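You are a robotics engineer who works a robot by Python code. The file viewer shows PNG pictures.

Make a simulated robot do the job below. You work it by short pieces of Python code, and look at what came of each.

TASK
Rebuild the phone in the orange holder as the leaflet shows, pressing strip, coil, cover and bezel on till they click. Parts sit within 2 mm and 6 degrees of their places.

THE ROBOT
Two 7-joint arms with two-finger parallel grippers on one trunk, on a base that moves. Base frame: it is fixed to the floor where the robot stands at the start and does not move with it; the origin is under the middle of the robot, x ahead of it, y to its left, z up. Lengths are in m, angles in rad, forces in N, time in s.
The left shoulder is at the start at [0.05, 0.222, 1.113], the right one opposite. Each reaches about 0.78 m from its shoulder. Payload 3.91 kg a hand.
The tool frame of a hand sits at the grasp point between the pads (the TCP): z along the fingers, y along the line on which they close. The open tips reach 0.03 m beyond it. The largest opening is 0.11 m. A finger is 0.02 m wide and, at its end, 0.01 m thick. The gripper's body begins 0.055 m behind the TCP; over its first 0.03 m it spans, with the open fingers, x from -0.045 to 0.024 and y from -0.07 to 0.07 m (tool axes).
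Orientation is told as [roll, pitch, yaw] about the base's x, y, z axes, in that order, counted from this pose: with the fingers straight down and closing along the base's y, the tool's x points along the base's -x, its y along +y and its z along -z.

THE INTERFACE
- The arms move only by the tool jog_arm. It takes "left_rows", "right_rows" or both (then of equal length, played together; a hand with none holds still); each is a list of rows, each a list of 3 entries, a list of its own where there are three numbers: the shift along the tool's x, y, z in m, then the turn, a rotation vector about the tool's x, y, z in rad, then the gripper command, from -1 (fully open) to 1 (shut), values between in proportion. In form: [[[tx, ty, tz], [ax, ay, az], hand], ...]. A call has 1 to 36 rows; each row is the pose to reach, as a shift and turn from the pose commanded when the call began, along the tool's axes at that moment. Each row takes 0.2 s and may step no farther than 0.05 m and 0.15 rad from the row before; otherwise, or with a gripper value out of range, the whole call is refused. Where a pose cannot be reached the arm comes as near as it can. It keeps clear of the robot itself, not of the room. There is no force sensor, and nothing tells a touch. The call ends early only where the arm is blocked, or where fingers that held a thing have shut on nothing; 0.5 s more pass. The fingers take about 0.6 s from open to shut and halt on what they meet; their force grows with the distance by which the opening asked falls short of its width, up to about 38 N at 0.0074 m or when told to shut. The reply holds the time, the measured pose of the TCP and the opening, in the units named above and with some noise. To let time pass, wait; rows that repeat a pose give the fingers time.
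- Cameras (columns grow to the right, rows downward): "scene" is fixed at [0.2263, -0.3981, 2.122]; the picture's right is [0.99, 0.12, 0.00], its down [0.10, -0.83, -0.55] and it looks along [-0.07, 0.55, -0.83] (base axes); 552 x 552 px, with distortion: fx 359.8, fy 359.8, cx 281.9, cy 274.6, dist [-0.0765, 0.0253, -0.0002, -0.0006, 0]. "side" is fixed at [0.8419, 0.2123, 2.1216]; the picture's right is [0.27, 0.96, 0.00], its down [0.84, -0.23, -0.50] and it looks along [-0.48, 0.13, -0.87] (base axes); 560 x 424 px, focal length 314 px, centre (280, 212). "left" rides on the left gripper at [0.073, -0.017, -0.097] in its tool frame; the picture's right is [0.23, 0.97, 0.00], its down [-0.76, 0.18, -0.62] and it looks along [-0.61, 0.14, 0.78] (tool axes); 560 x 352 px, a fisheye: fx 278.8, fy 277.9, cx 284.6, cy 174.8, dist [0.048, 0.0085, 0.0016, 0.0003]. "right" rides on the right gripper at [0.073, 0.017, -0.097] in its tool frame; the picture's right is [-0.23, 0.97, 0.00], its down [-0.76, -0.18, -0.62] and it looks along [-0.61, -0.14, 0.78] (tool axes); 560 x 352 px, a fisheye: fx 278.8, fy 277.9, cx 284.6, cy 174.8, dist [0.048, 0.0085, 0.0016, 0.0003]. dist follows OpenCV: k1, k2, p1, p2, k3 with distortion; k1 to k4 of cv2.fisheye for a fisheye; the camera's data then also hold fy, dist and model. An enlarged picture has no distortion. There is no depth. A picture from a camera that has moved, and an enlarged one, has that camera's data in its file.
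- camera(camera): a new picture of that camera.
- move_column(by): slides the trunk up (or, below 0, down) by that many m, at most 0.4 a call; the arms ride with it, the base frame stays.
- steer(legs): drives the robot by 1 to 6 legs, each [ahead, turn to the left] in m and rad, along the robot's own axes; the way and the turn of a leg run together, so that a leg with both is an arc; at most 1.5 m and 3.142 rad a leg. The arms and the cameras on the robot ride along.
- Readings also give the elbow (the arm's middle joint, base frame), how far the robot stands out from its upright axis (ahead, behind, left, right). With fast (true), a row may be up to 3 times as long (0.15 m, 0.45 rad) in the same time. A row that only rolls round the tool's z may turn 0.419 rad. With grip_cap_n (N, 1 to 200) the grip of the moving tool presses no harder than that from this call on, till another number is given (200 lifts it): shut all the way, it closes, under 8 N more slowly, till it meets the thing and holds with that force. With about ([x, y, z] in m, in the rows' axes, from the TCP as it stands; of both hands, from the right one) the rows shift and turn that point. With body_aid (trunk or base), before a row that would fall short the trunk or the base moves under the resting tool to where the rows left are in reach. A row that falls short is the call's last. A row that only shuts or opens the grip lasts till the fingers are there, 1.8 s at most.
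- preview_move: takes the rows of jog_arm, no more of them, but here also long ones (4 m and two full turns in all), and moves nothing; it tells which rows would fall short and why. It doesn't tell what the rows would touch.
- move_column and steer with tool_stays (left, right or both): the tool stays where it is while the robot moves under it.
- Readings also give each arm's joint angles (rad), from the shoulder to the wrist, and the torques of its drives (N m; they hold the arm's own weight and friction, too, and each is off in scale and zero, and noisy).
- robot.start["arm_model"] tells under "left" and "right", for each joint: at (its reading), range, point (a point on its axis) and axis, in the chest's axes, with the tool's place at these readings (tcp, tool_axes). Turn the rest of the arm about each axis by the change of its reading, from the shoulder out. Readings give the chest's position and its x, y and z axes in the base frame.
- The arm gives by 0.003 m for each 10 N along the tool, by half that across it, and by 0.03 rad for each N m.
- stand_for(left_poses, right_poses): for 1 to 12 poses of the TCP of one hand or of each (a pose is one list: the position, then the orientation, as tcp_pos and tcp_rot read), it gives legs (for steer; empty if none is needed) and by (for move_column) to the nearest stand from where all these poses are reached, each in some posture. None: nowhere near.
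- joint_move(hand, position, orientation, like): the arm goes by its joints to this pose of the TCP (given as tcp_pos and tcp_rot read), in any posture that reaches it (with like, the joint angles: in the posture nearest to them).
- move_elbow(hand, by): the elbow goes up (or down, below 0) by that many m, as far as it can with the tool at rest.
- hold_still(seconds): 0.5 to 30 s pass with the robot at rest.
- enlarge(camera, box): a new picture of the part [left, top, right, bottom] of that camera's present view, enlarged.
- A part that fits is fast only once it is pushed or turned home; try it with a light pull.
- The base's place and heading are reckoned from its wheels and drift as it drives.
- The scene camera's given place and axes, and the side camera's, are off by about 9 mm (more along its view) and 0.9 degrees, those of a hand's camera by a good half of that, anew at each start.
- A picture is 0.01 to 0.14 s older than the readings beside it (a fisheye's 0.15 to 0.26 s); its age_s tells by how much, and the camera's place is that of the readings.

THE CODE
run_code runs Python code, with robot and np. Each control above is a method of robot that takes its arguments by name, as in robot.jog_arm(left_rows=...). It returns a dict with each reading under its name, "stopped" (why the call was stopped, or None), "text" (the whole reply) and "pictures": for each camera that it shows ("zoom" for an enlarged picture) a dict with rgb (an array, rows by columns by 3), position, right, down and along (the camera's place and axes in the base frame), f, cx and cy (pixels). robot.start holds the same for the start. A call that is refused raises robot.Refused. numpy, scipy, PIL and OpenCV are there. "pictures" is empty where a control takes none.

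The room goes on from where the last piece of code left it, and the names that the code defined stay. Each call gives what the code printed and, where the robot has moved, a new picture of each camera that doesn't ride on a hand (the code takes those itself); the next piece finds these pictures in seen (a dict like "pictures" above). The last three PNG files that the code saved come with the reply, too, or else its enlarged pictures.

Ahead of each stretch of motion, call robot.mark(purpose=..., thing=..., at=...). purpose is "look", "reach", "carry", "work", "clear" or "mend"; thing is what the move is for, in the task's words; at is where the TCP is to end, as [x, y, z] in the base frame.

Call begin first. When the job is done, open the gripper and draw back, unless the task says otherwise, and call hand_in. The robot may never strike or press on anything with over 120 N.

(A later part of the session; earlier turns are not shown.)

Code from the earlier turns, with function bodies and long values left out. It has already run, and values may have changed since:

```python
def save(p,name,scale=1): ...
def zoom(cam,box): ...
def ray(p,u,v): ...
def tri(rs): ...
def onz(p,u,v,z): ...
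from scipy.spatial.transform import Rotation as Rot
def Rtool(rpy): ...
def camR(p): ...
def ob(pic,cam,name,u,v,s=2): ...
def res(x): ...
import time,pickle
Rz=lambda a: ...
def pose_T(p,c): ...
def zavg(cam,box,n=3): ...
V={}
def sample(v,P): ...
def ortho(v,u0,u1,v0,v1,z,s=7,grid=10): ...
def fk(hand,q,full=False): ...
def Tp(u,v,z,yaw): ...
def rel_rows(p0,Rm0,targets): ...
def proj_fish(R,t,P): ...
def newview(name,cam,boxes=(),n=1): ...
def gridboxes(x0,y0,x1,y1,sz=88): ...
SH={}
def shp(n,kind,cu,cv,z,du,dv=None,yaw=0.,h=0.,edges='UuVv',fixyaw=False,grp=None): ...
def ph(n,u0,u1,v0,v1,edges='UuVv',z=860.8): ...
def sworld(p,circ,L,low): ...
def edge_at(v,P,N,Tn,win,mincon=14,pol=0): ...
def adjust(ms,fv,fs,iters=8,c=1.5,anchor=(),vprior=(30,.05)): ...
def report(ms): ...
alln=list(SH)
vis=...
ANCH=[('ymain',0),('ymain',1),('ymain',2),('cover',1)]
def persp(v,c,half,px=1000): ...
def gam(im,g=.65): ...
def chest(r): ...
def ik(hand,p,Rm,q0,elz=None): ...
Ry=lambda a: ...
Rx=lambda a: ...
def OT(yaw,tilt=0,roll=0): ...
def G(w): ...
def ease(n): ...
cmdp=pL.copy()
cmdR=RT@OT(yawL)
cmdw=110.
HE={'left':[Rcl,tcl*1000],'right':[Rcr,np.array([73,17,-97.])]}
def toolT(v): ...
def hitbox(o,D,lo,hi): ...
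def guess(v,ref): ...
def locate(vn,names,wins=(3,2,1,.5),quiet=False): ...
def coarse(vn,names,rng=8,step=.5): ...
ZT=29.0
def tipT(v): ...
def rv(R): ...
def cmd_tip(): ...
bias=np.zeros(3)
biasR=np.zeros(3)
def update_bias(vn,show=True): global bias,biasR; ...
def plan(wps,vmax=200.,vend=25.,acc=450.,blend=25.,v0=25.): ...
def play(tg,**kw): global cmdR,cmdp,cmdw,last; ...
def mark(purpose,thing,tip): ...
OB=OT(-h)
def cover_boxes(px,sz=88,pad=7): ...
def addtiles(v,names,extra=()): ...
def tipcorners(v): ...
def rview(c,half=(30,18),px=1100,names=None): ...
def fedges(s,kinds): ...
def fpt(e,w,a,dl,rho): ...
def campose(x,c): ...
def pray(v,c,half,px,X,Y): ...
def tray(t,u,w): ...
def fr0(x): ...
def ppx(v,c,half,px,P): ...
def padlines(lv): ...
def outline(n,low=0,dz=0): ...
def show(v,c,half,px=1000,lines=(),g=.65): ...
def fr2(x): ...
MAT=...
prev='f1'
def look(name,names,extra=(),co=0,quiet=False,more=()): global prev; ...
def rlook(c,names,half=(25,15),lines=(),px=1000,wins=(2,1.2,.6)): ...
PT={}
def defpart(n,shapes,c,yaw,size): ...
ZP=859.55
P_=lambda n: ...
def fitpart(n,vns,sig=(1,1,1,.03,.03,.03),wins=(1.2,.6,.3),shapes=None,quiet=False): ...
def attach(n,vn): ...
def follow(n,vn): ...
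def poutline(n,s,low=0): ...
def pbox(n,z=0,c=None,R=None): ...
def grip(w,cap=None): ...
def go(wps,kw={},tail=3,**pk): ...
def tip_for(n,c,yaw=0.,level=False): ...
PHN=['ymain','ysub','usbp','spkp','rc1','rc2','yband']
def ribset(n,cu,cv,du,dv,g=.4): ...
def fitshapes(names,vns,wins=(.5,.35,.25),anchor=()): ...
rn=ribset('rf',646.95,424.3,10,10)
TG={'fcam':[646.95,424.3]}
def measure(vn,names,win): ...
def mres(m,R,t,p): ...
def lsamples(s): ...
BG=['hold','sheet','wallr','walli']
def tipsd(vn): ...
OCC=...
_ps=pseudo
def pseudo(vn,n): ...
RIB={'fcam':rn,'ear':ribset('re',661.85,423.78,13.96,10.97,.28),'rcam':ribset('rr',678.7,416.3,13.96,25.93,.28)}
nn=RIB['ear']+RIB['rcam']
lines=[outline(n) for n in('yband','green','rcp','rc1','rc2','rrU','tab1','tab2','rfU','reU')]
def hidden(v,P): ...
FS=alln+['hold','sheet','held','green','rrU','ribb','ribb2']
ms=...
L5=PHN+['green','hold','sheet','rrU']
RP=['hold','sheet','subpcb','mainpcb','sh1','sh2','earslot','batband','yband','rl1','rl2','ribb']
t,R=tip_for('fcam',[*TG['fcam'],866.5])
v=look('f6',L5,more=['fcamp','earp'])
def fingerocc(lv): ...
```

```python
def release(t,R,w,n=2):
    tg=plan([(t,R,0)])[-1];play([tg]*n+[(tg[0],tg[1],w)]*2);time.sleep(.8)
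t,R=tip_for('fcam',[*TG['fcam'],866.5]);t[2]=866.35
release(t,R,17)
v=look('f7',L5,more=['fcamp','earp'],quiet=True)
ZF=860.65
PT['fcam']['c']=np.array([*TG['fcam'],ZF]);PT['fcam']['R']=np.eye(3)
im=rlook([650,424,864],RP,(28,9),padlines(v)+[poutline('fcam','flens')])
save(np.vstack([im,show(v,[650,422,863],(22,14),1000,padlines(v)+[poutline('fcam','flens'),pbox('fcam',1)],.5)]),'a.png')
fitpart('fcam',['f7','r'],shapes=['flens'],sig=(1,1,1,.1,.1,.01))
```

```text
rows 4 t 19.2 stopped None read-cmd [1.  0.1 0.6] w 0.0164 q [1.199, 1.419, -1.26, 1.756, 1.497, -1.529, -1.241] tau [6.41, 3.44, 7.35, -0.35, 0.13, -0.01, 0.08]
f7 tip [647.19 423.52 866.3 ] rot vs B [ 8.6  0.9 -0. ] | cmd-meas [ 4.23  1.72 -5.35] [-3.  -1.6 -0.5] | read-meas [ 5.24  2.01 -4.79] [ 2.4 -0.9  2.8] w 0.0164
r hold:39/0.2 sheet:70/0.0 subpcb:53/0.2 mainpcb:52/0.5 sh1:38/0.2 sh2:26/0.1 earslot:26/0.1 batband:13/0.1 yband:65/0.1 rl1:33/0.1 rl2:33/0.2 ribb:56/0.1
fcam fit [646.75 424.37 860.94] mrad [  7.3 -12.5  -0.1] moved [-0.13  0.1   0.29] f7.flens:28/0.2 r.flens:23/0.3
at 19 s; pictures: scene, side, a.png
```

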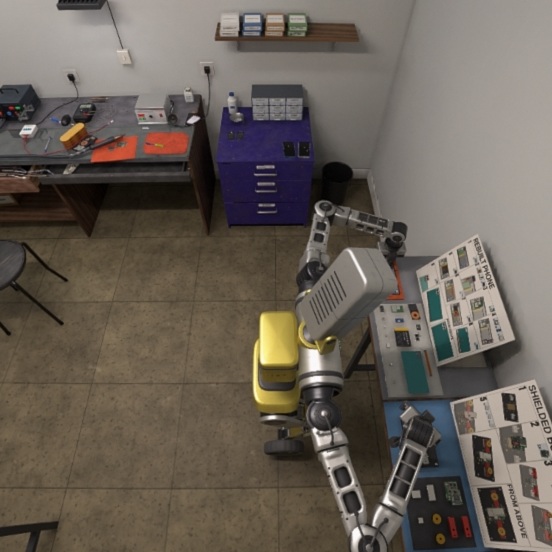

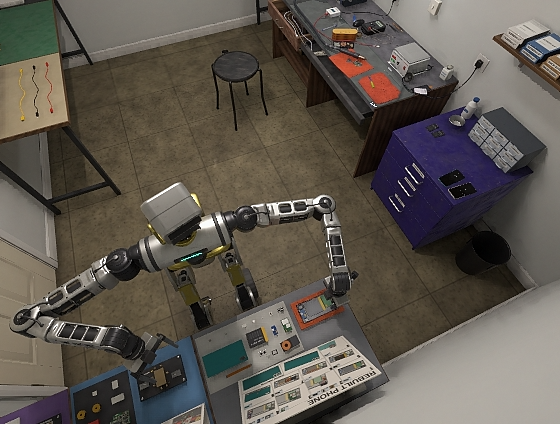

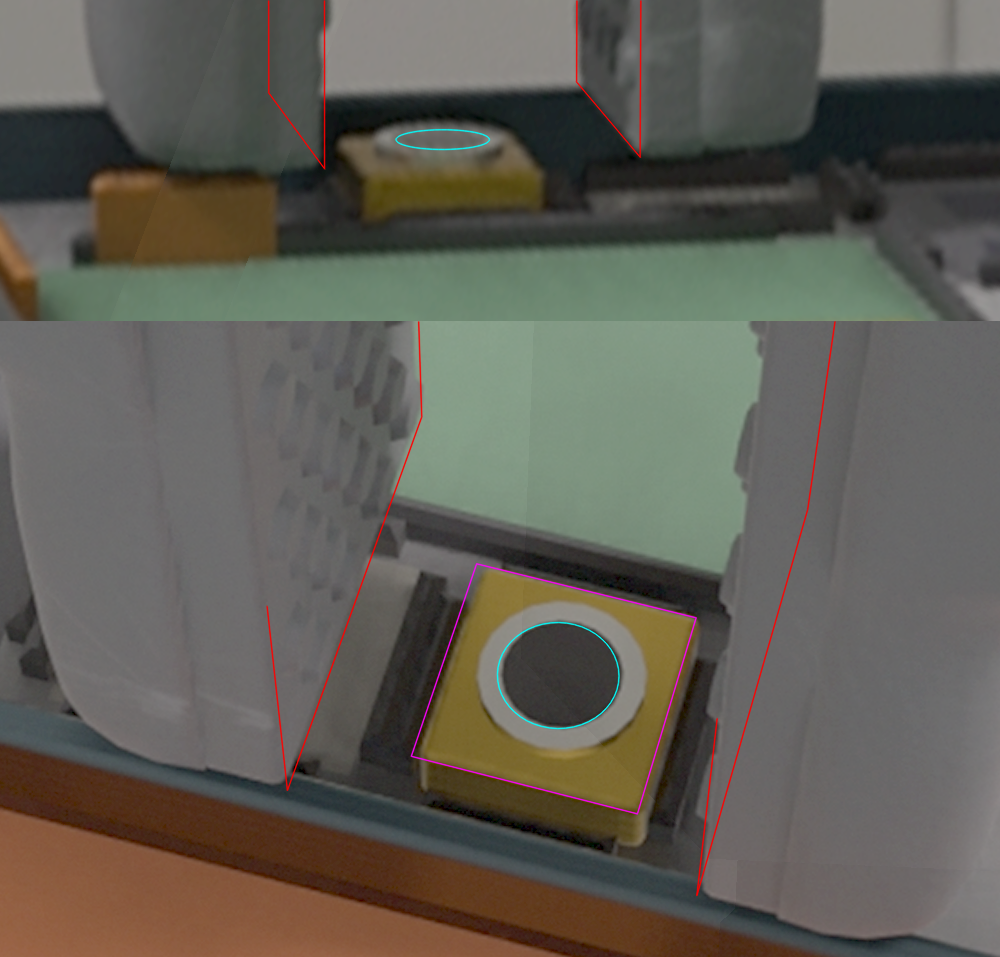

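```python
def freeze(n):
    """the part's shapes become landmarks at its new place"""
    p=PT[n];D=p['R']@p['R0'].T;a=rv(D)[2]
    for s in p['shapes']:
        SH[s+'@']=dict(SH[s]);q=SH[s]['p'].copy();q[:3]=D@(q[:3]-p['c0'])+p['c'];q[5]+=0 if SH[s]['circ'] else a;SH[s+'@']['p']=q
freeze('fcam');L5.append('flens@')
BL=[([604,139,860],[5.88,.31,-5.88],[.0035,.0008,-.0006]),([648,423,872],[4.95,1.22,-5.7],[.0042,0,-.0009]),([647,423,866],[4.6,1.45,-5.6],[.005,-.0005,-.0008])]
def setbias(t):
    global bias,biasR
    w=np.array([1/(np.linalg.norm(np.array(b[0])-t)+25)**2 for b in BL]);w/=w.sum()
    bias=w@np.array([b[1] for b in BL]);biasR=w@np.array([b[2] for b in BL])
def logbias(): BL.append((tipT(V[prev])[0],bias.copy(),biasR.copy()))
def hop(t,R,w,zup=892,wlift=None,tail=3):
    setbias(t);c,Rc=cmd_tip();c=c-bias;Rc=Rot.from_rotvec(-biasR).as_matrix()@Rc
    go([([c[0],c[1],zup],Rc,cmdw if wlift is None else wlift),([t[0],t[1],zup],R,w),(t,R,w)],blend=22,tail=tail)
defpart('ear',['earslot','earbox'],[*P_('earslot')[:2],ZP],0,[13.96,10.97,3.8]);print(P_('earslot'))
tg_=np.array([*P_('earslot')[:2],861.4])
mark('reach','earpiece',tg_);hop(tg_,OB,23)
v=look('e1',MAT,co=3);logbias()
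save(show(v,[605,175,863],(22,14),800,padlines(v)+[outline('earslot')]),'a.png')
```

```text
[604.9319 175.3352 863.5859   9.9732   4.0129  -0.0004   0.    ]
rows 14 t 22.1 stopped None read-cmd [-0.1  0.1  0.2] w 0.0223 q [1.285, 0.956, -1.388, 2.199, 1.405, -1.63, -0.358] tau [8.04, 0.79, 6.57, 0.41, 0.22, -0.03, 0.12]
coarse (array([-2. , -1.1, -0.9]), 22.7, 10.1)
e1 mainpcb:96/0.1 sh1:38/0.3 sh2:26/0.2 mcon:20/0.5 subpcb:66/0.4 scon:20/0.7 batband:15/0.1 coilo:48/0.1 coili:48/0.1 rl1:33/0.4 rl2:33/0.1 earslot:26/0.3 spkw:44/0.1
e1 tip [605.19 174.99 861.73] rot vs B [ 3.2 -0.8 -8.4] | cmd-meas [ 5.53  0.75 -6.19] [0.4 1.5 7.8] | read-meas [ 5.42  0.88 -6.03] [1.8 1.8 5.2] w 0.0223
at 22 s; pictures: scene, side, a.png
```

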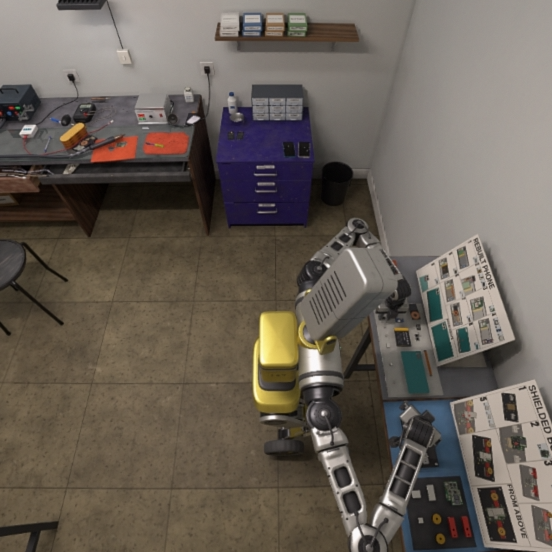

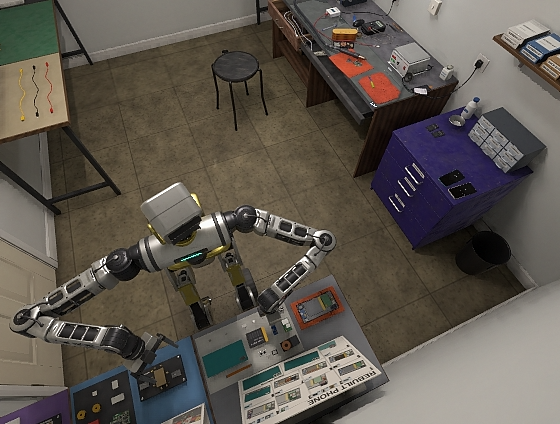

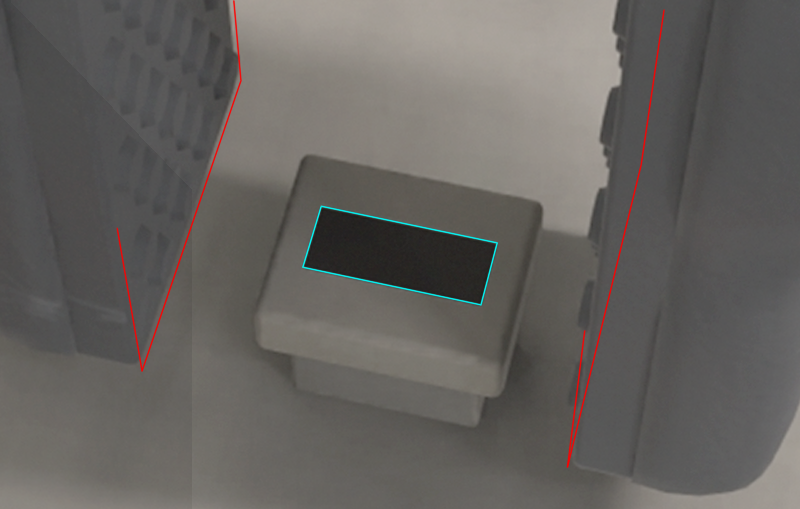

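```python
def close_at(t,R,cap=6,w=None):
    tg=plan([(t,R,cmdw)])[-1];play([(tg[0],tg[1],cmdw if w is None else w),(tg[0],tg[1],0)],grip_cap_n=cap);time.sleep(1)
biasR[2]=.004
close_at(tg_,OB)
MAT.remove('earslot');RP.remove('earslot')
v=look('e2',MAT,quiet=True,more=['earslot'])
RN=['subpcb','batband','mainpcb','sh2','sh1','vib','hold']
im=rlook([605,175,864],RN,(20,8),padlines(v)+[outline('earslot')])
fitpart('ear',['e2','r'],sig=(.5,.5,.1,.01,.01,.02),shapes=['earslot']);attach('ear','e2')
save(np.vstack([im,show(v,[605,175,863],(20,11),1000,padlines(v)+[outline('earslot'),pbox('ear')])]),'a.png')
```

```text
rows 2 t 23.7 stopped None read-cmd [ 0.5 -0.3  0.5] w 0.0133 q [1.281, 0.963, -1.384, 2.199, 1.407, -1.623, -0.356] tau [8.05, 1.24, 6.44, 0.34, 0.15, -0.02, 0.1]
e2 tip [605.28 175.43 861.69] rot vs B [-2.9 -0.7 -0.2] | cmd-meas [ 5.18  0.66 -6.48] [3.3 2.2 4.2] | read-meas [ 5.79  0.34 -5.99] [ 2.9 -0.3  4. ] w 0.0133
r subpcb:48/0.2 batband:13/0.2 mainpcb:51/0.3 sh2:25/0.3 sh1:38/0.4 vib:37/0.1 hold:39/0.3
ear fit [605.32 175.12 859.37] mrad [ 3.6  2.2 -1.1] moved [ 0.39 -0.21 -0.18] e2.earslot:22/0.1 r.earslot:22/0.2
 in hand [-0.3   0.04  2.32]
at 24 s; pictures: scene, side, a.png
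```

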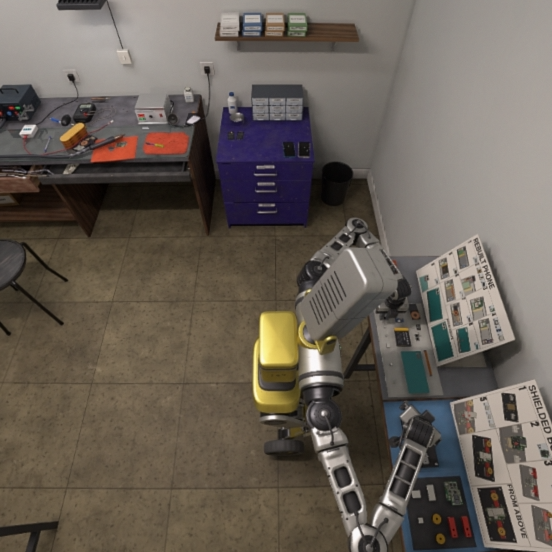

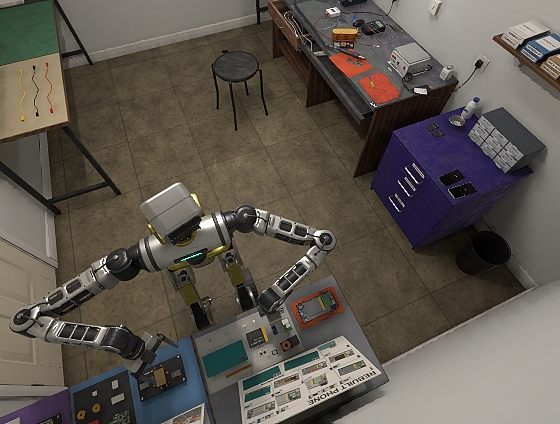

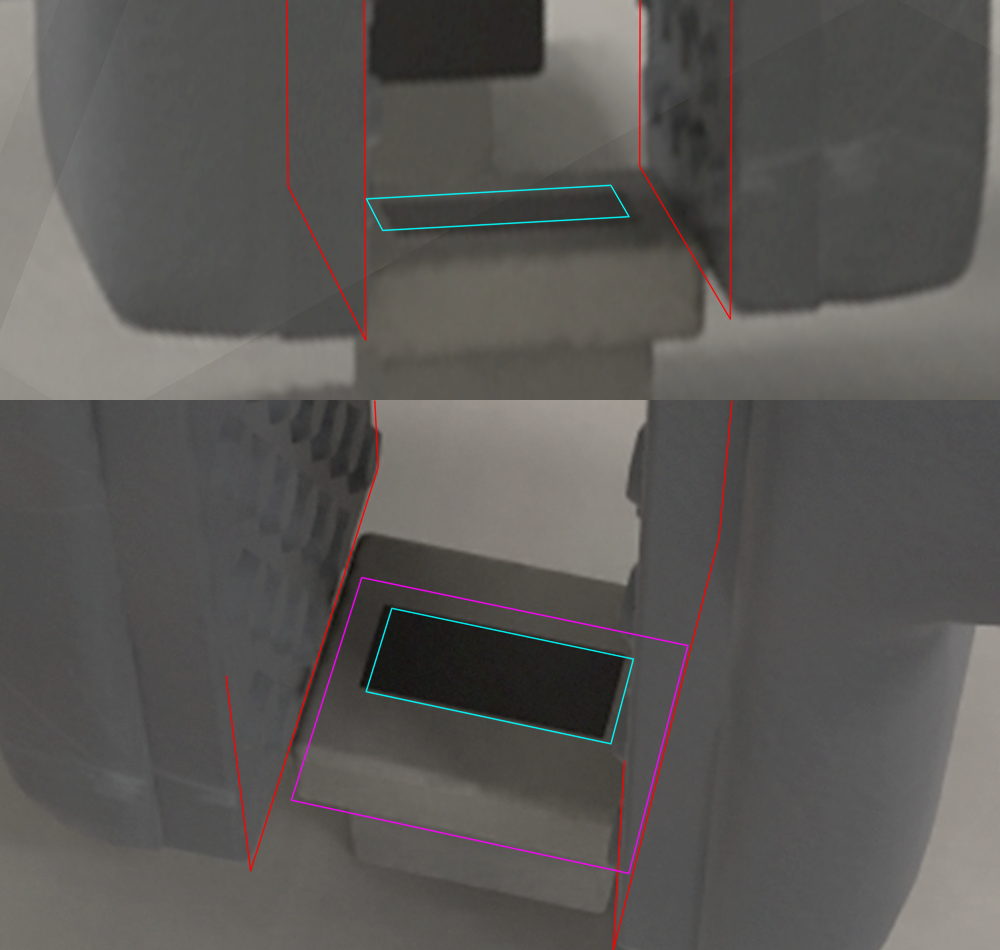

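```python
PT['ear']['c'][2]=ZP;fitpart('ear',['e2'],sig=(.5,.5,.01,.003,.003,.02),shapes=['earslot']);attach('ear','e2');logbias()
TG['ear']=[661.78,423.76]
t,R=tip_for('ear',[*TG['ear'],865]);t[2]=868
mark('carry','earpiece',t);hop(t,R,0)
v=look('e3',L5,co=3,more=['earp']);logbias();follow('ear','e3');print(tipsd('e3'))
im=rlook([660,424,866],RP,(28,9),padlines(v)+[pbox('ear')])
fitpart('ear',['e3'],sig=(.5,.5,.02,.01,.003,.02),shapes=['earslot']);attach('ear','e3');print('err',PT['ear']['c'][:2]-TG['ear'])
save(np.vstack([im,show(v,[660,422,863],(25,15),1000,padlines(v)+[outline('earp'),pbox('ear')],.55)]),'a.png')
```

```text
ear fit [605.28 175.23 859.55] mrad [ 3.4  2.2 -0.8] moved [-0.04  0.1   0.  ] e2.earslot:21/0.1
 in hand [-0.2  -0.    2.14]
rows 14 t 26.6 stopped None read-cmd [ 0.5 -0.9  0.8] w 0.0134 q [1.223, 1.37, -1.269, 1.691, 1.496, -1.543, -1.26] tau [7.2, 3.07, 7.4, -0.06, 0.1, -0.07, 0.12]
coarse (array([-1. ,  0.9, -0.5]), 20.7, 10.9)
e3 ymain:9/0.2 yband:40/0.2 green:11/0.2 hold:32/0.5 sheet:94/0.1 rrU:12/0.7
e3 tip [661.93 424.18 867.42] rot vs B [ 2.1 -0.1 -0. ] | cmd-meas [ 4.65  1.09 -5.09] [ 2.4 -0.1 -0.1] | read-meas [ 5.16  0.11 -4.32] [0.9 1.1 3.8] w 0.0134
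[0.0133 0.0075 0.0219]
r hold:39/0.1 sheet:70/0.0 subpcb:53/0.1 mainpcb:52/0.4 sh1:38/0.2 sh2:26/0.1 batband:13/0.1 yband:67/0.1 rl1:33/0.1 rl2:33/0.2 ribb:56/0.1
ear fit [661.9  423.99 865.28] mrad [ 7.7  2.8 -1.2] moved [-0.03  0.    0.  ] e3.earslot:22/0.0
 in hand [-0.19 -0.03  2.14]
err [0.1212 0.2268]
at 27 s; pictures: scene, side, a.png
```

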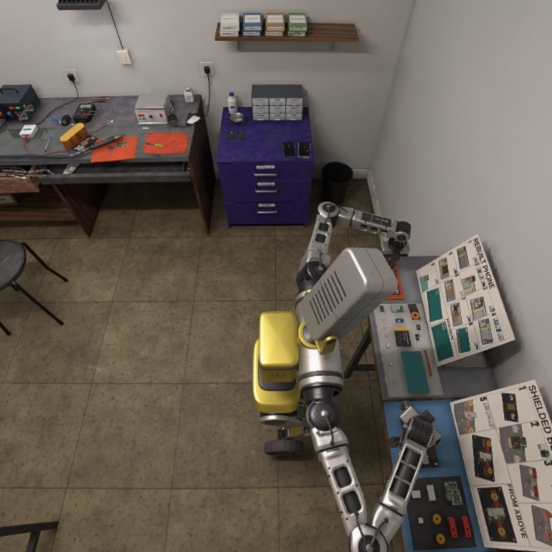

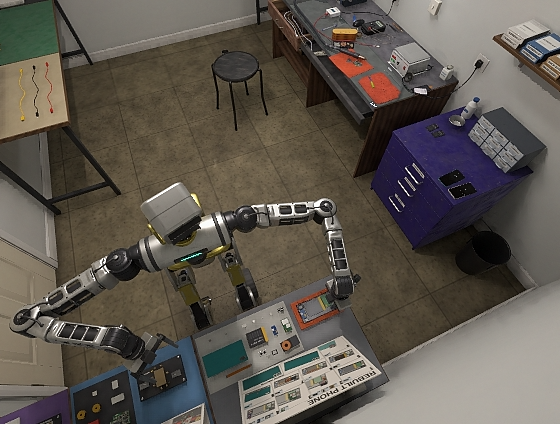

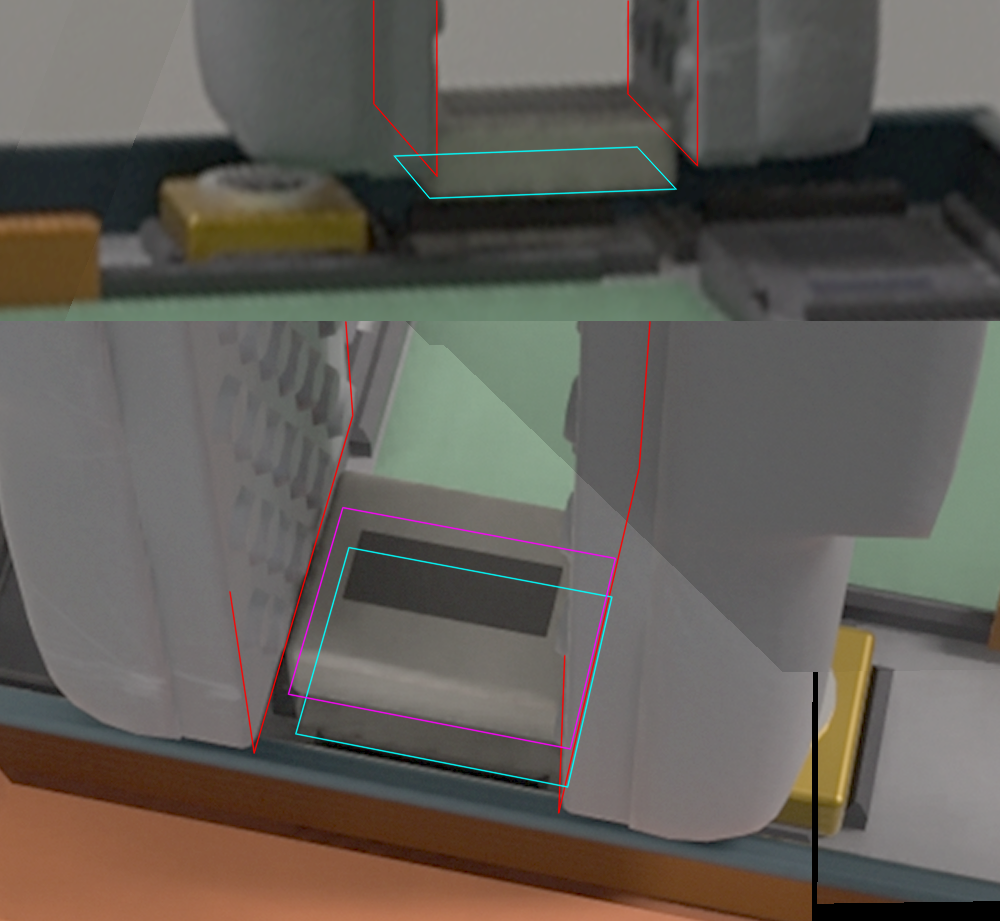

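```python
t,R=tip_for('ear',[*TG['ear'],865]);t[2]=866.9
release(t,R,21)
v=look('e4',L5,more=['earp'],quiet=True)
ZF=860.8
def seatcheck(n,vn,shapes,half=(25,15),names=None):
    p=PT[n];p['c']=np.array([*TG[n][:2],TG[n][2] if len(TG[n])>2 else ZF]);p['R']=np.eye(3);c=p['c']+[0,0,3]
    rlook(c,names or RP,(half[0],9));fitpart(n,[vn,'r'],shapes=shapes,sig=(1,1,1,.1,.1,.05))
    L=padlines(V[vn])+[poutline(n,s) for s in shapes]
    save(np.vstack([show(V['r'],c,(half[0],9),1000,L),show(V[vn],c,half,1000,L,.55)]),'a.png')
    print('off',(p['c'][:2]-TG[n][:2]).round(2))
seatcheck('ear','e4',['earslot','earbox'])
```

```text
rows 4 t 27.9 stopped None read-cmd [ 0.7 -0.5 -1.6] w 0.0203 q [1.222, 1.37, -1.269, 1.691, 1.494, -1.541, -1.26] tau [6.88, 3.41, 6.93, -0.08, 0.15, 0.0, 0.11]
e4 tip [662.03 423.96 866.79] rot vs B [ 1.4 -0.2 -0.1] | cmd-meas [ 4.43  1.09 -4.97] [1.  0.  1.3] | read-meas [ 5.1   0.63 -6.59] [1.6 1.2 3.9] w 0.0203
r hold:39/0.1 sheet:70/0.0 subpcb:53/0.1 mainpcb:52/0.4 sh1:38/0.3 sh2:26/0.2 batband:13/0.1 yband:66/0.1 rl1:33/0.1 rl2:33/0.2 ribb:56/0.1
ear fit [661.35 423.78 861.24] mrad [-18.4   4.5  -3.2] moved [-0.43  0.02  0.44] e4.earslot:26/0.2 e4.earbox:35/1.4 r.earslot:25/0.3 r.earbox:34/0.6
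off [-0.43  0.02]
at 28 s; pictures: scene, side, a.png
```

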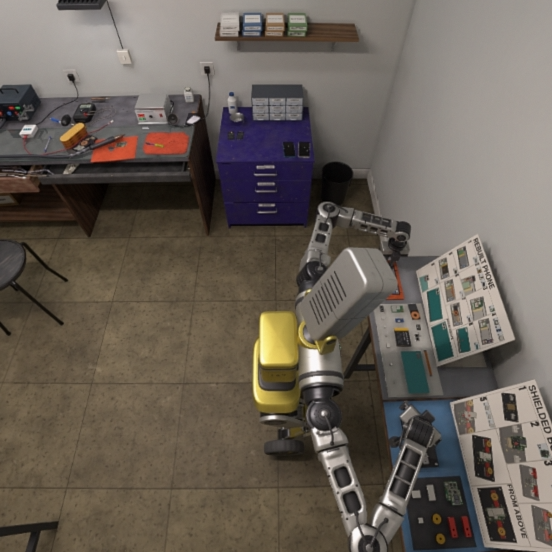

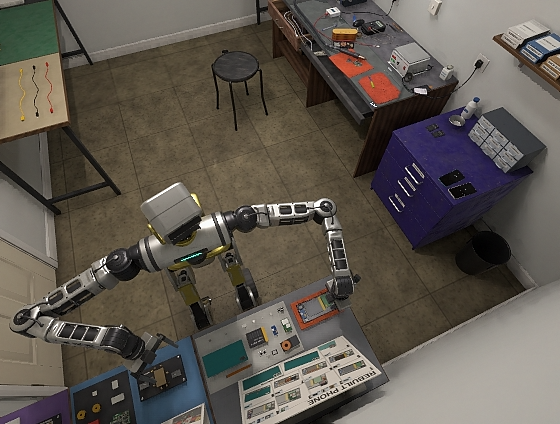

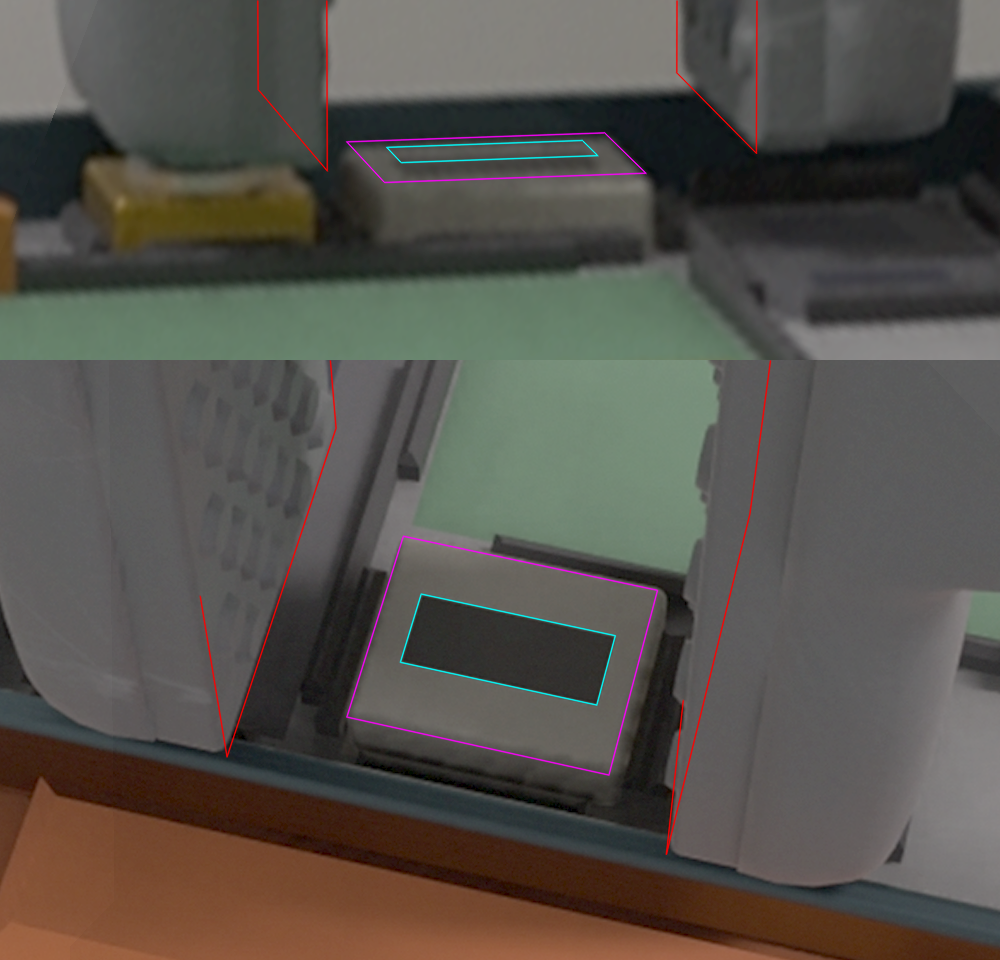

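```python
fitpart('ear',['e4','r'],shapes=['earslot'],sig=(1,1,1,.1,.1,.05),wins=(.4,.3))
assert abs(rv(PT['ear']['R'])[1])<.03 and PT['ear']['c'][2]<861.35
freeze('ear');L5.append('earslot@')
c=(P_('rl1')+P_('rl2'))[:2]/2;defpart('rcam',['rl1','rl2','rbox'],[*c,ZP],0,[13.96,25.93,3.95]);print(P_('rbox'),P_('rl1'))
tg_=np.array([*c,861.5])
mark('reach','rear camera',tg_);hop(tg_,OB,23)
MAT+=['hold','sheet','ysub','usbp','spkp']
v=look('c1',MAT,co=3);logbias()
save(show(v,[605,217,863],(25,18),800,padlines(v)+[outline('rbox')]),'a.png')
save(rlook([655,424,864],RP[:-3]+['ribb'],(25,8),[poutline('fcam','flens'),poutline('ear','earslot')],1200),'b.png')
```

```text
ear fit [661.33 423.91 861.33] mrad [ 1.1  4.2 -4.4] moved [-0.03  0.14  0.08] e4.earslot:26/0.1 r.earslot:26/0.1
[604.913  217.1811 863.4744  13.8952  25.8959   0.0001   3.439 ] [604.9491 223.6412 864.7126   8.3171   8.2     -0.       0.    ]
rows 13 t 30.6 stopped None read-cmd [-1.3 -1.1  1.9] w 0.0234 q [1.281, 1.103, -1.381, 2.204, 1.424, -1.593, -0.483] tau [7.39, 2.33, 6.39, 0.07, 0.18, -0.06, 0.11]
coarse (array([1.5, 1.3, 0.7]), 21.2, 6.7)
c1 mainpcb:76/0.4 sh1:33/0.1 sh2:26/0.2 mcon:20/0.6 subpcb:23/0.0 scon:9/0.2 coilo:48/0.4 coili:48/0.2 rl1:33/0.3 rl2:33/0.2 hold:54/0.2 sheet:24/0.2 ysub:24/0.1 usbp:20/0.1 spkp:29/0.1
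c1 tip [605.63 216.72 861.62] rot vs B [-1.5 -1.   0.8] | cmd-meas [ 4.71  1.13 -6.31] [3.8 2.5 3.6] | read-meas [ 3.56 -0.03 -4.42] [ 2.5 -1.   4. ] w 0.0234
r hold:34/0.1 sheet:70/0.0 subpcb:52/0.4 mainpcb:54/0.4 sh1:38/0.2 sh2:26/0.1 batband:13/0.2 yband:46/0.1 ribb:56/0.1
at 31 s; pictures: scene, side, a.png, b.png
```

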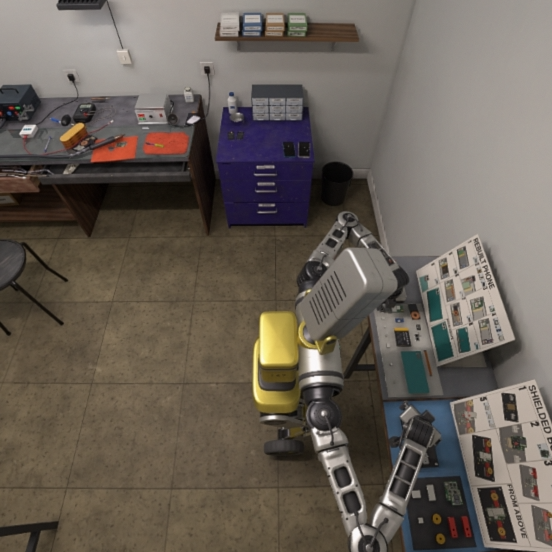

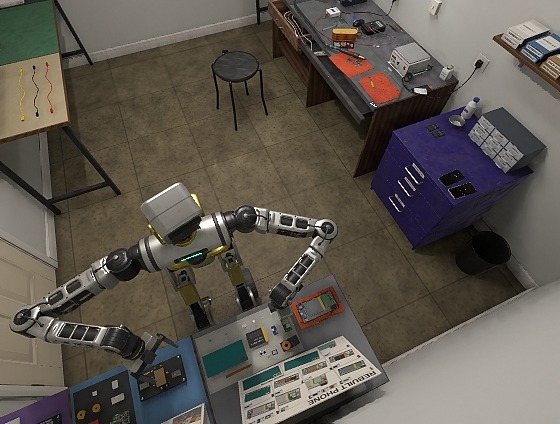

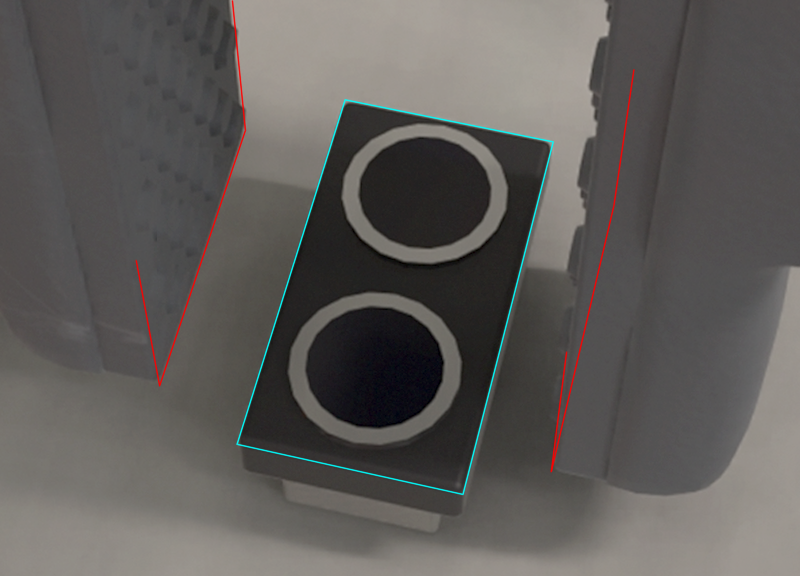

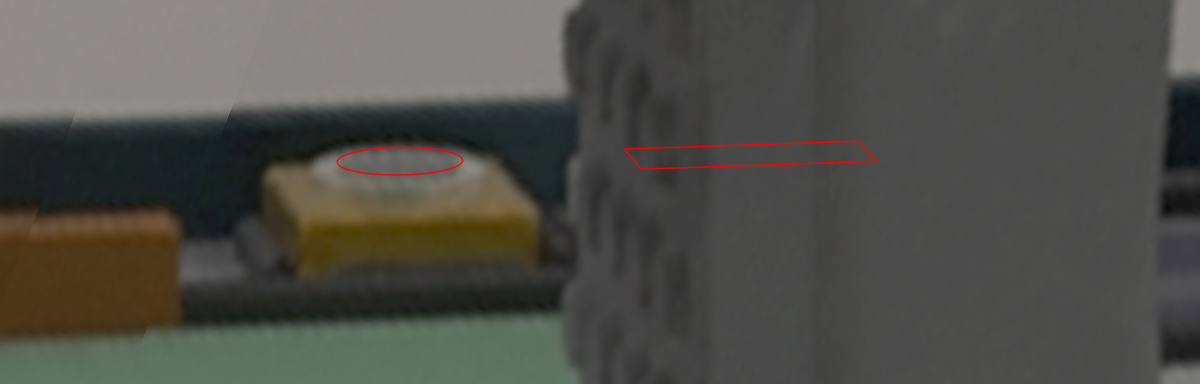

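```python
close_at(tg_,OB)
for n in('rl1','rl2'): MAT.remove(n);RP.remove(n)
v=look('c2',MAT,quiet=True,more=['rbox'])
fitpart('rcam',['c2'],sig=(.5,.5,.01,.003,.003,.02));attach('rcam','c2')
save(show(v,[605,217,863],(25,18),800,padlines(v)+[poutline('rcam','rl1'),pbox('rcam')]),'a.png')
```

```text
rows 2 t 31.7 stopped None read-cmd [-0.1 -1.   0.9] w 0.0136 q [1.279, 1.105, -1.381, 2.206, 1.422, -1.592, -0.483] tau [7.49, 1.26, 6.65, 0.06, 0.18, -0.05, 0.07]
c2 tip [602.87 215.92 859.74] rot vs B [  1.7 -22.9  16.6] | cmd-meas [ 6.79  2.37 -4.55] [  2.   25.4 -13. ] | read-meas [ 6.79  1.31 -3.64] [ -0.8  20.9 -11.8] w 0.0136
rcam fit [605.   216.89 859.55] mrad [20.7  0.5 -1.1] moved [ 0.05 -0.27  0.  ] c2.rl1:8/0.6 c2.rl2:10/1.8 c2.rbox:22/0.5
 in hand [0.93 2.15 0.24]
at 32 s; pictures: scene, side, a.png
```

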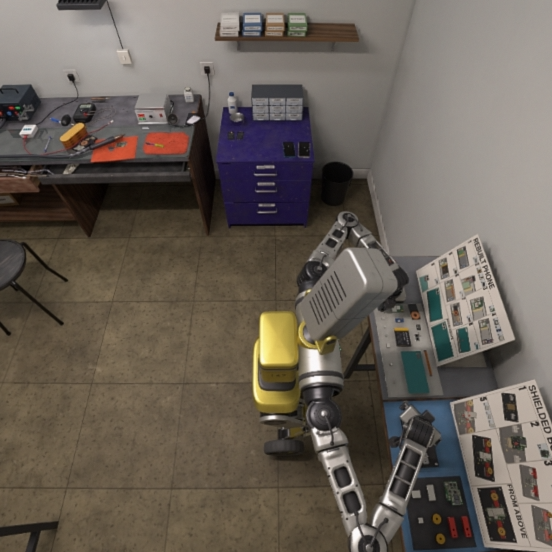

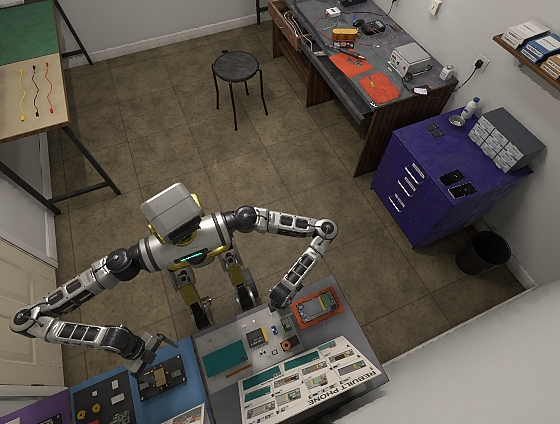

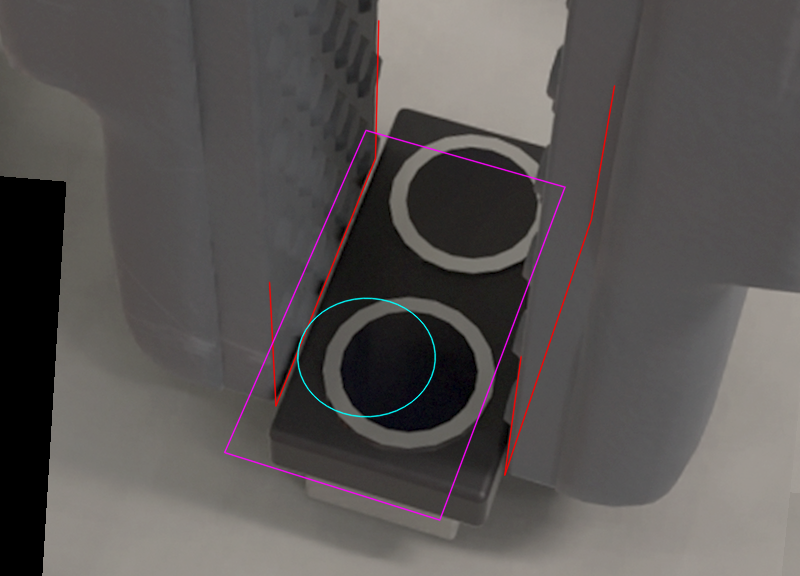

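```python
def guess_cmd(v):
    c,Rc=cmd_tip();R=Rot.from_rotvec(-biasR).as_matrix()@Rc;t=c-bias-R[:,2]*ZT
    v['R']=R@HE['left'][0];v['t']=(t+R@HE['left'][1])/1000
def solve(name,names,quiet=False):
    v=V[name];best=None
    for k in range(3):
        guess_cmd(v)
        if k==2: guess(v,'c1')
        if k: coarse(name,names,5)
        m=locate(name,names,(1.3,.8,.5,.3),True);q=sum((abs(x['r'])<1.2).sum() for x in m);n=sum(len(x['r']) for x in m)
        if best is None or q>best[0]: best=(q,n,m,v['R'].copy(),v['t'].copy(),v['C'])
        if q>.85*n and q>120: break
    q,n,m,v['R'],v['t'],v['C']=best
    if not quiet: report(m)
    print('inliers',q,'of',n,'sd',tipsd(name).round(2));assert q>.7*n
    update_bias(name)
def look(name,names,extra=(),quiet=False,more=()):
    global prev
    v=newview(name,'left');guess_cmd(v);addtiles(v,list(names)+list(more),[tipcorners(v)]+list(extra));prev=name;solve(name,names,quiet);return v
bias,biasR=BL[-1][1].copy(),BL[-1][2].copy();solve('c2',MAT)
p=PT['rcam'];p['c']=p['c0'].copy();p['R']=p['R0'].copy();fitpart('rcam',['c2'],sig=(.5,.5,.01,.003,.003,.02));attach('rcam','c2')
save(show(v,[605,217,863],(25,18),800,padlines(v)+[poutline('rcam','rl1'),pbox('rcam')]),'a.png')
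```

```text
c2 mainpcb:88/0.2 sh1:38/0.2 sh2:26/0.1 mcon:20/0.8 subpcb:38/0.0 scon:20/0.5 coilo:48/0.1 coili:48/0.1 hold:55/0.2 sheet:24/0.2 ysub:24/0.1 usbp:20/0.2 spkp:35/0.1
inliers 481 of 484 sd [0.01 0.01 0.01]
c2 tip [604.9  216.88 860.98] rot vs B [-1.5 -1.1  0.7] | cmd-meas [ 4.76  1.41 -5.79] [5.3 3.6 2.9] | read-meas [ 4.76  0.36 -4.88] [ 2.5 -0.8  4.1] w 0.0136
rcam fit [604.72 217.13 859.55] mrad [-2.5 -1.1 -1.2] moved [-0.23 -0.03  0.  ] c2.rl1:33/0.4 c2.rl2:25/0.2 c2.rbox:26/0.2
 in hand [ 0.25 -0.18  1.43]
at 32 s; pictures: a.png
```

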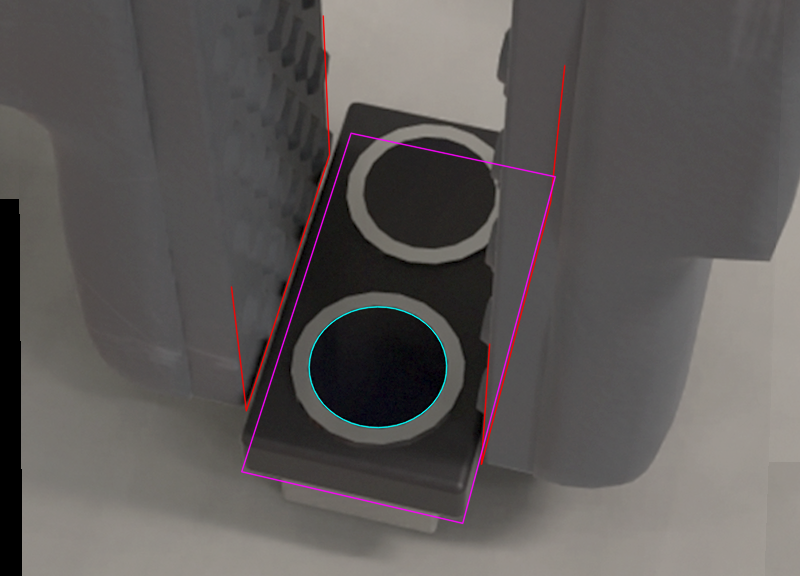

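```python
logbias();TG['rcam']=[678.69,416.29]
t,R=tip_for('rcam',[*TG['rcam'],865]);t[2]=868.2
mark('carry','rear camera',t);hop(t,R,0)
L5=['ymain','yband','green','hold','sheet','flens@','earslot@']
v=look('c3',L5,more=['rcp']);logbias();follow('rcam','c3')
im=rlook([675,416,867],RP,(28,9),padlines(v)+[pbox('rcam')])
fitpart('rcam',['c3'],sig=(.5,.5,.02,.01,.003,.02));attach('rcam','c3');print('err',PT['rcam']['c'][:2]-TG['rcam'])
save(np.vstack([im,show(v,[677,416,864],(28,20),1000,padlines(v)+[outline('rcp'),pbox('rcam')],.55)]),'a.png')
```

```text
rows 13 t 34.4 stopped None read-cmd [-0.2 -0.8  1.6] w 0.0136 q [1.255, 1.307, -1.285, 1.639, 1.487, -1.557, -1.25] tau [7.53, 2.98, 7.73, 0.21, 0.17, -0.07, 0.14]
c3 yband:38/0.1 green:8/0.1 hold:32/0.6 sheet:66/0.3 flens@:28/0.7 earslot@:17/0.4
inliers 184 of 189 sd [0.01 0.01 0.03]
c3 tip [679.58 415.75 868.03] rot vs B [-1.8 -3.7  1.9] | cmd-meas [ 4.02  1.49 -5.26] [ 5.4  3.6 -0.3] | read-meas [ 3.91  0.59 -3.63] [2.8 1.7 2.9] w 0.0136
r hold:37/0.1 sheet:73/0.1 subpcb:53/0.2 mainpcb:52/0.4 sh1:38/0.3 sh2:26/0.1 batband:13/0.1 yband:67/0.1 ribb:56/0.1
rcam fit [679.58 416.01 866.6 ] mrad [-3.8 -3.7  0.4] moved [0.17 0.01 0.  ] c3.rl1:33/0.3 c3.rl2:27/0.2 c3.rbox:26/0.7
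 in hand [ 0.26 -0.01  1.42]
err [ 0.892  -0.2785]
at 34 s; pictures: scene, side, a.png
```

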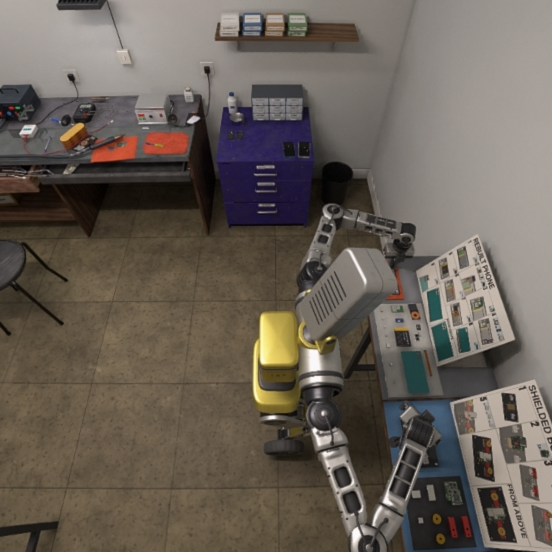

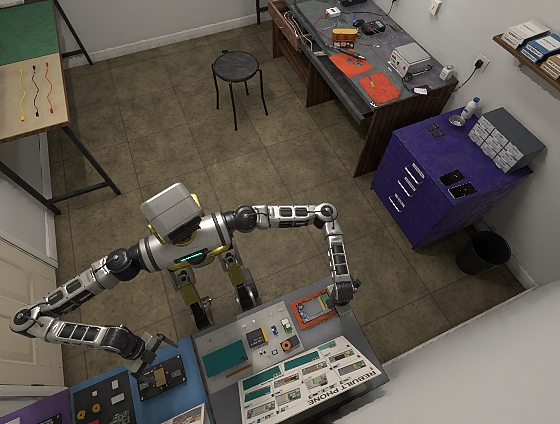

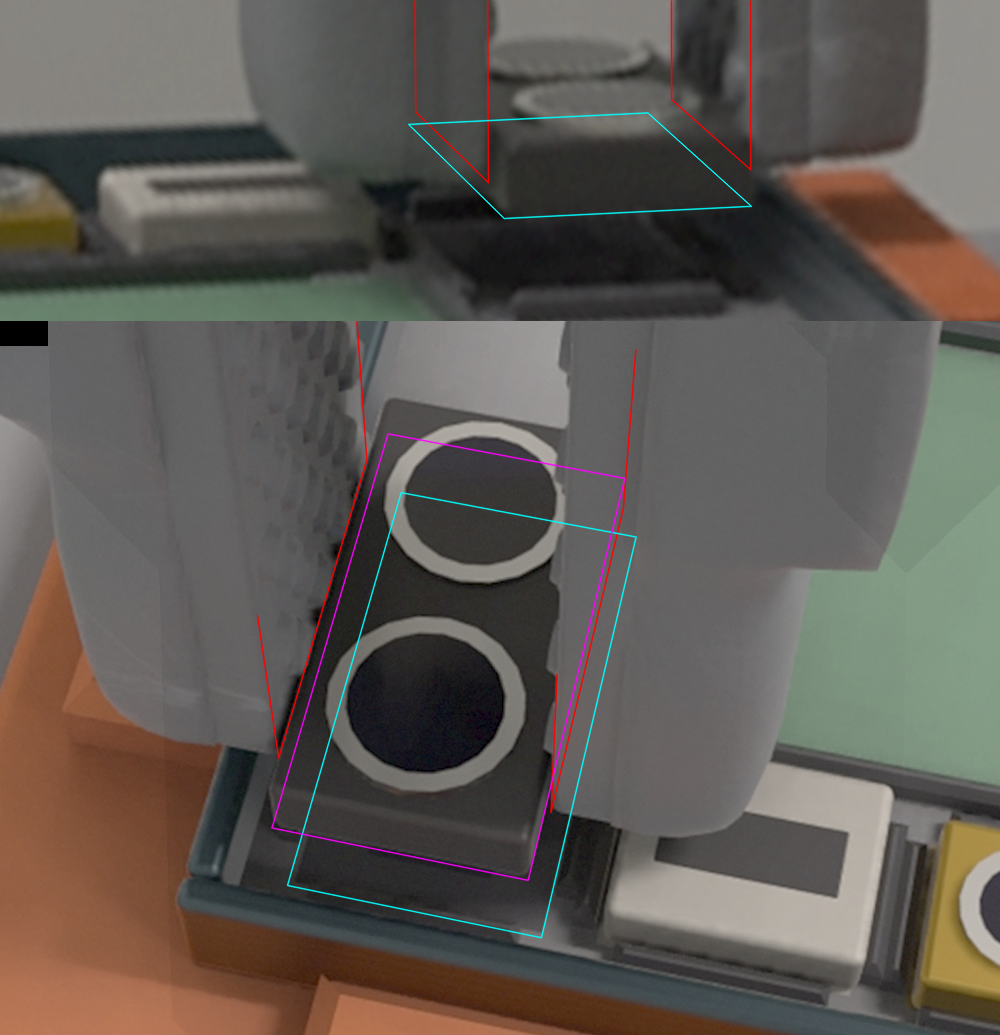

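```python
def trim(n,z,vn,names,more=(),du=0,yaw=0.,shapes=None):
    t,R=tip_for(n,[TG[n][0]+du,TG[n][1],865],yaw);t[2]=z
    go([(t,R,0)],vmax=20,vend=10,v0=10)
    v=look(vn,names,more=more,quiet=True);follow(n,vn)
    fitpart(n,[vn],sig=(.5,.5,.02,.01,.003,.02),shapes=shapes);attach(n,vn);e=PT[n]['c'][:2]-TG[n][:2];print('err',e);return e
def release(wp,w,t=None,R=None):
    tg=(cmdp,cmdR) if t is None else plan([(t,R,0)])[-1][:2]
    play([(*tg,0)]*(t is not None)+[(*tg,wp-.7),(*tg,wp+2.6),(*tg,w)],grip_cap_n=2);time.sleep(.8)
e=trim('rcam',866.8,'c4',L5,['rcp'],du=.1)
if abs(e).max()<.35:
    release(13.9,20);v=look('c5',L5,more=['rcp'],quiet=True);seatcheck('rcam','c5',['rl1','rl2'],(28,20))
```

```text
rows 5 t 35.5 stopped None read-cmd [ 0.8  0.8 -0.1] w 0.0136 q [1.251, 1.312, -1.285, 1.646, 1.487, -1.553, -1.248] tau [7.97, 3.21, 7.35, -0.11, 0.09, -0.04, 0.09]
inliers 183 of 187 sd [0.01 0.01 0.03]
c4 tip [677.94 415.59 867.18] rot vs B [-2.3 -4.3  2.1] | cmd-meas [ 4.88  1.93 -5.64] [ 7.7  8.  -0.9] | read-meas [ 5.8   2.64 -5.78] [3.3 2.3 2.7] w 0.0136
rcam fit [677.95 415.86 865.76] mrad [-3.9 -4.9  0.2] moved [0.01 0.   0.  ] c4.rl1:33/0.3 c4.rl2:27/0.2 c4.rbox:23/0.6
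 in hand [0.27 0.   1.42]
err [-0.7413 -0.4345]
at 36 s; pictures: scene, side, 634_zoom.png, 635_zoom.png, 636_zoom.png
```

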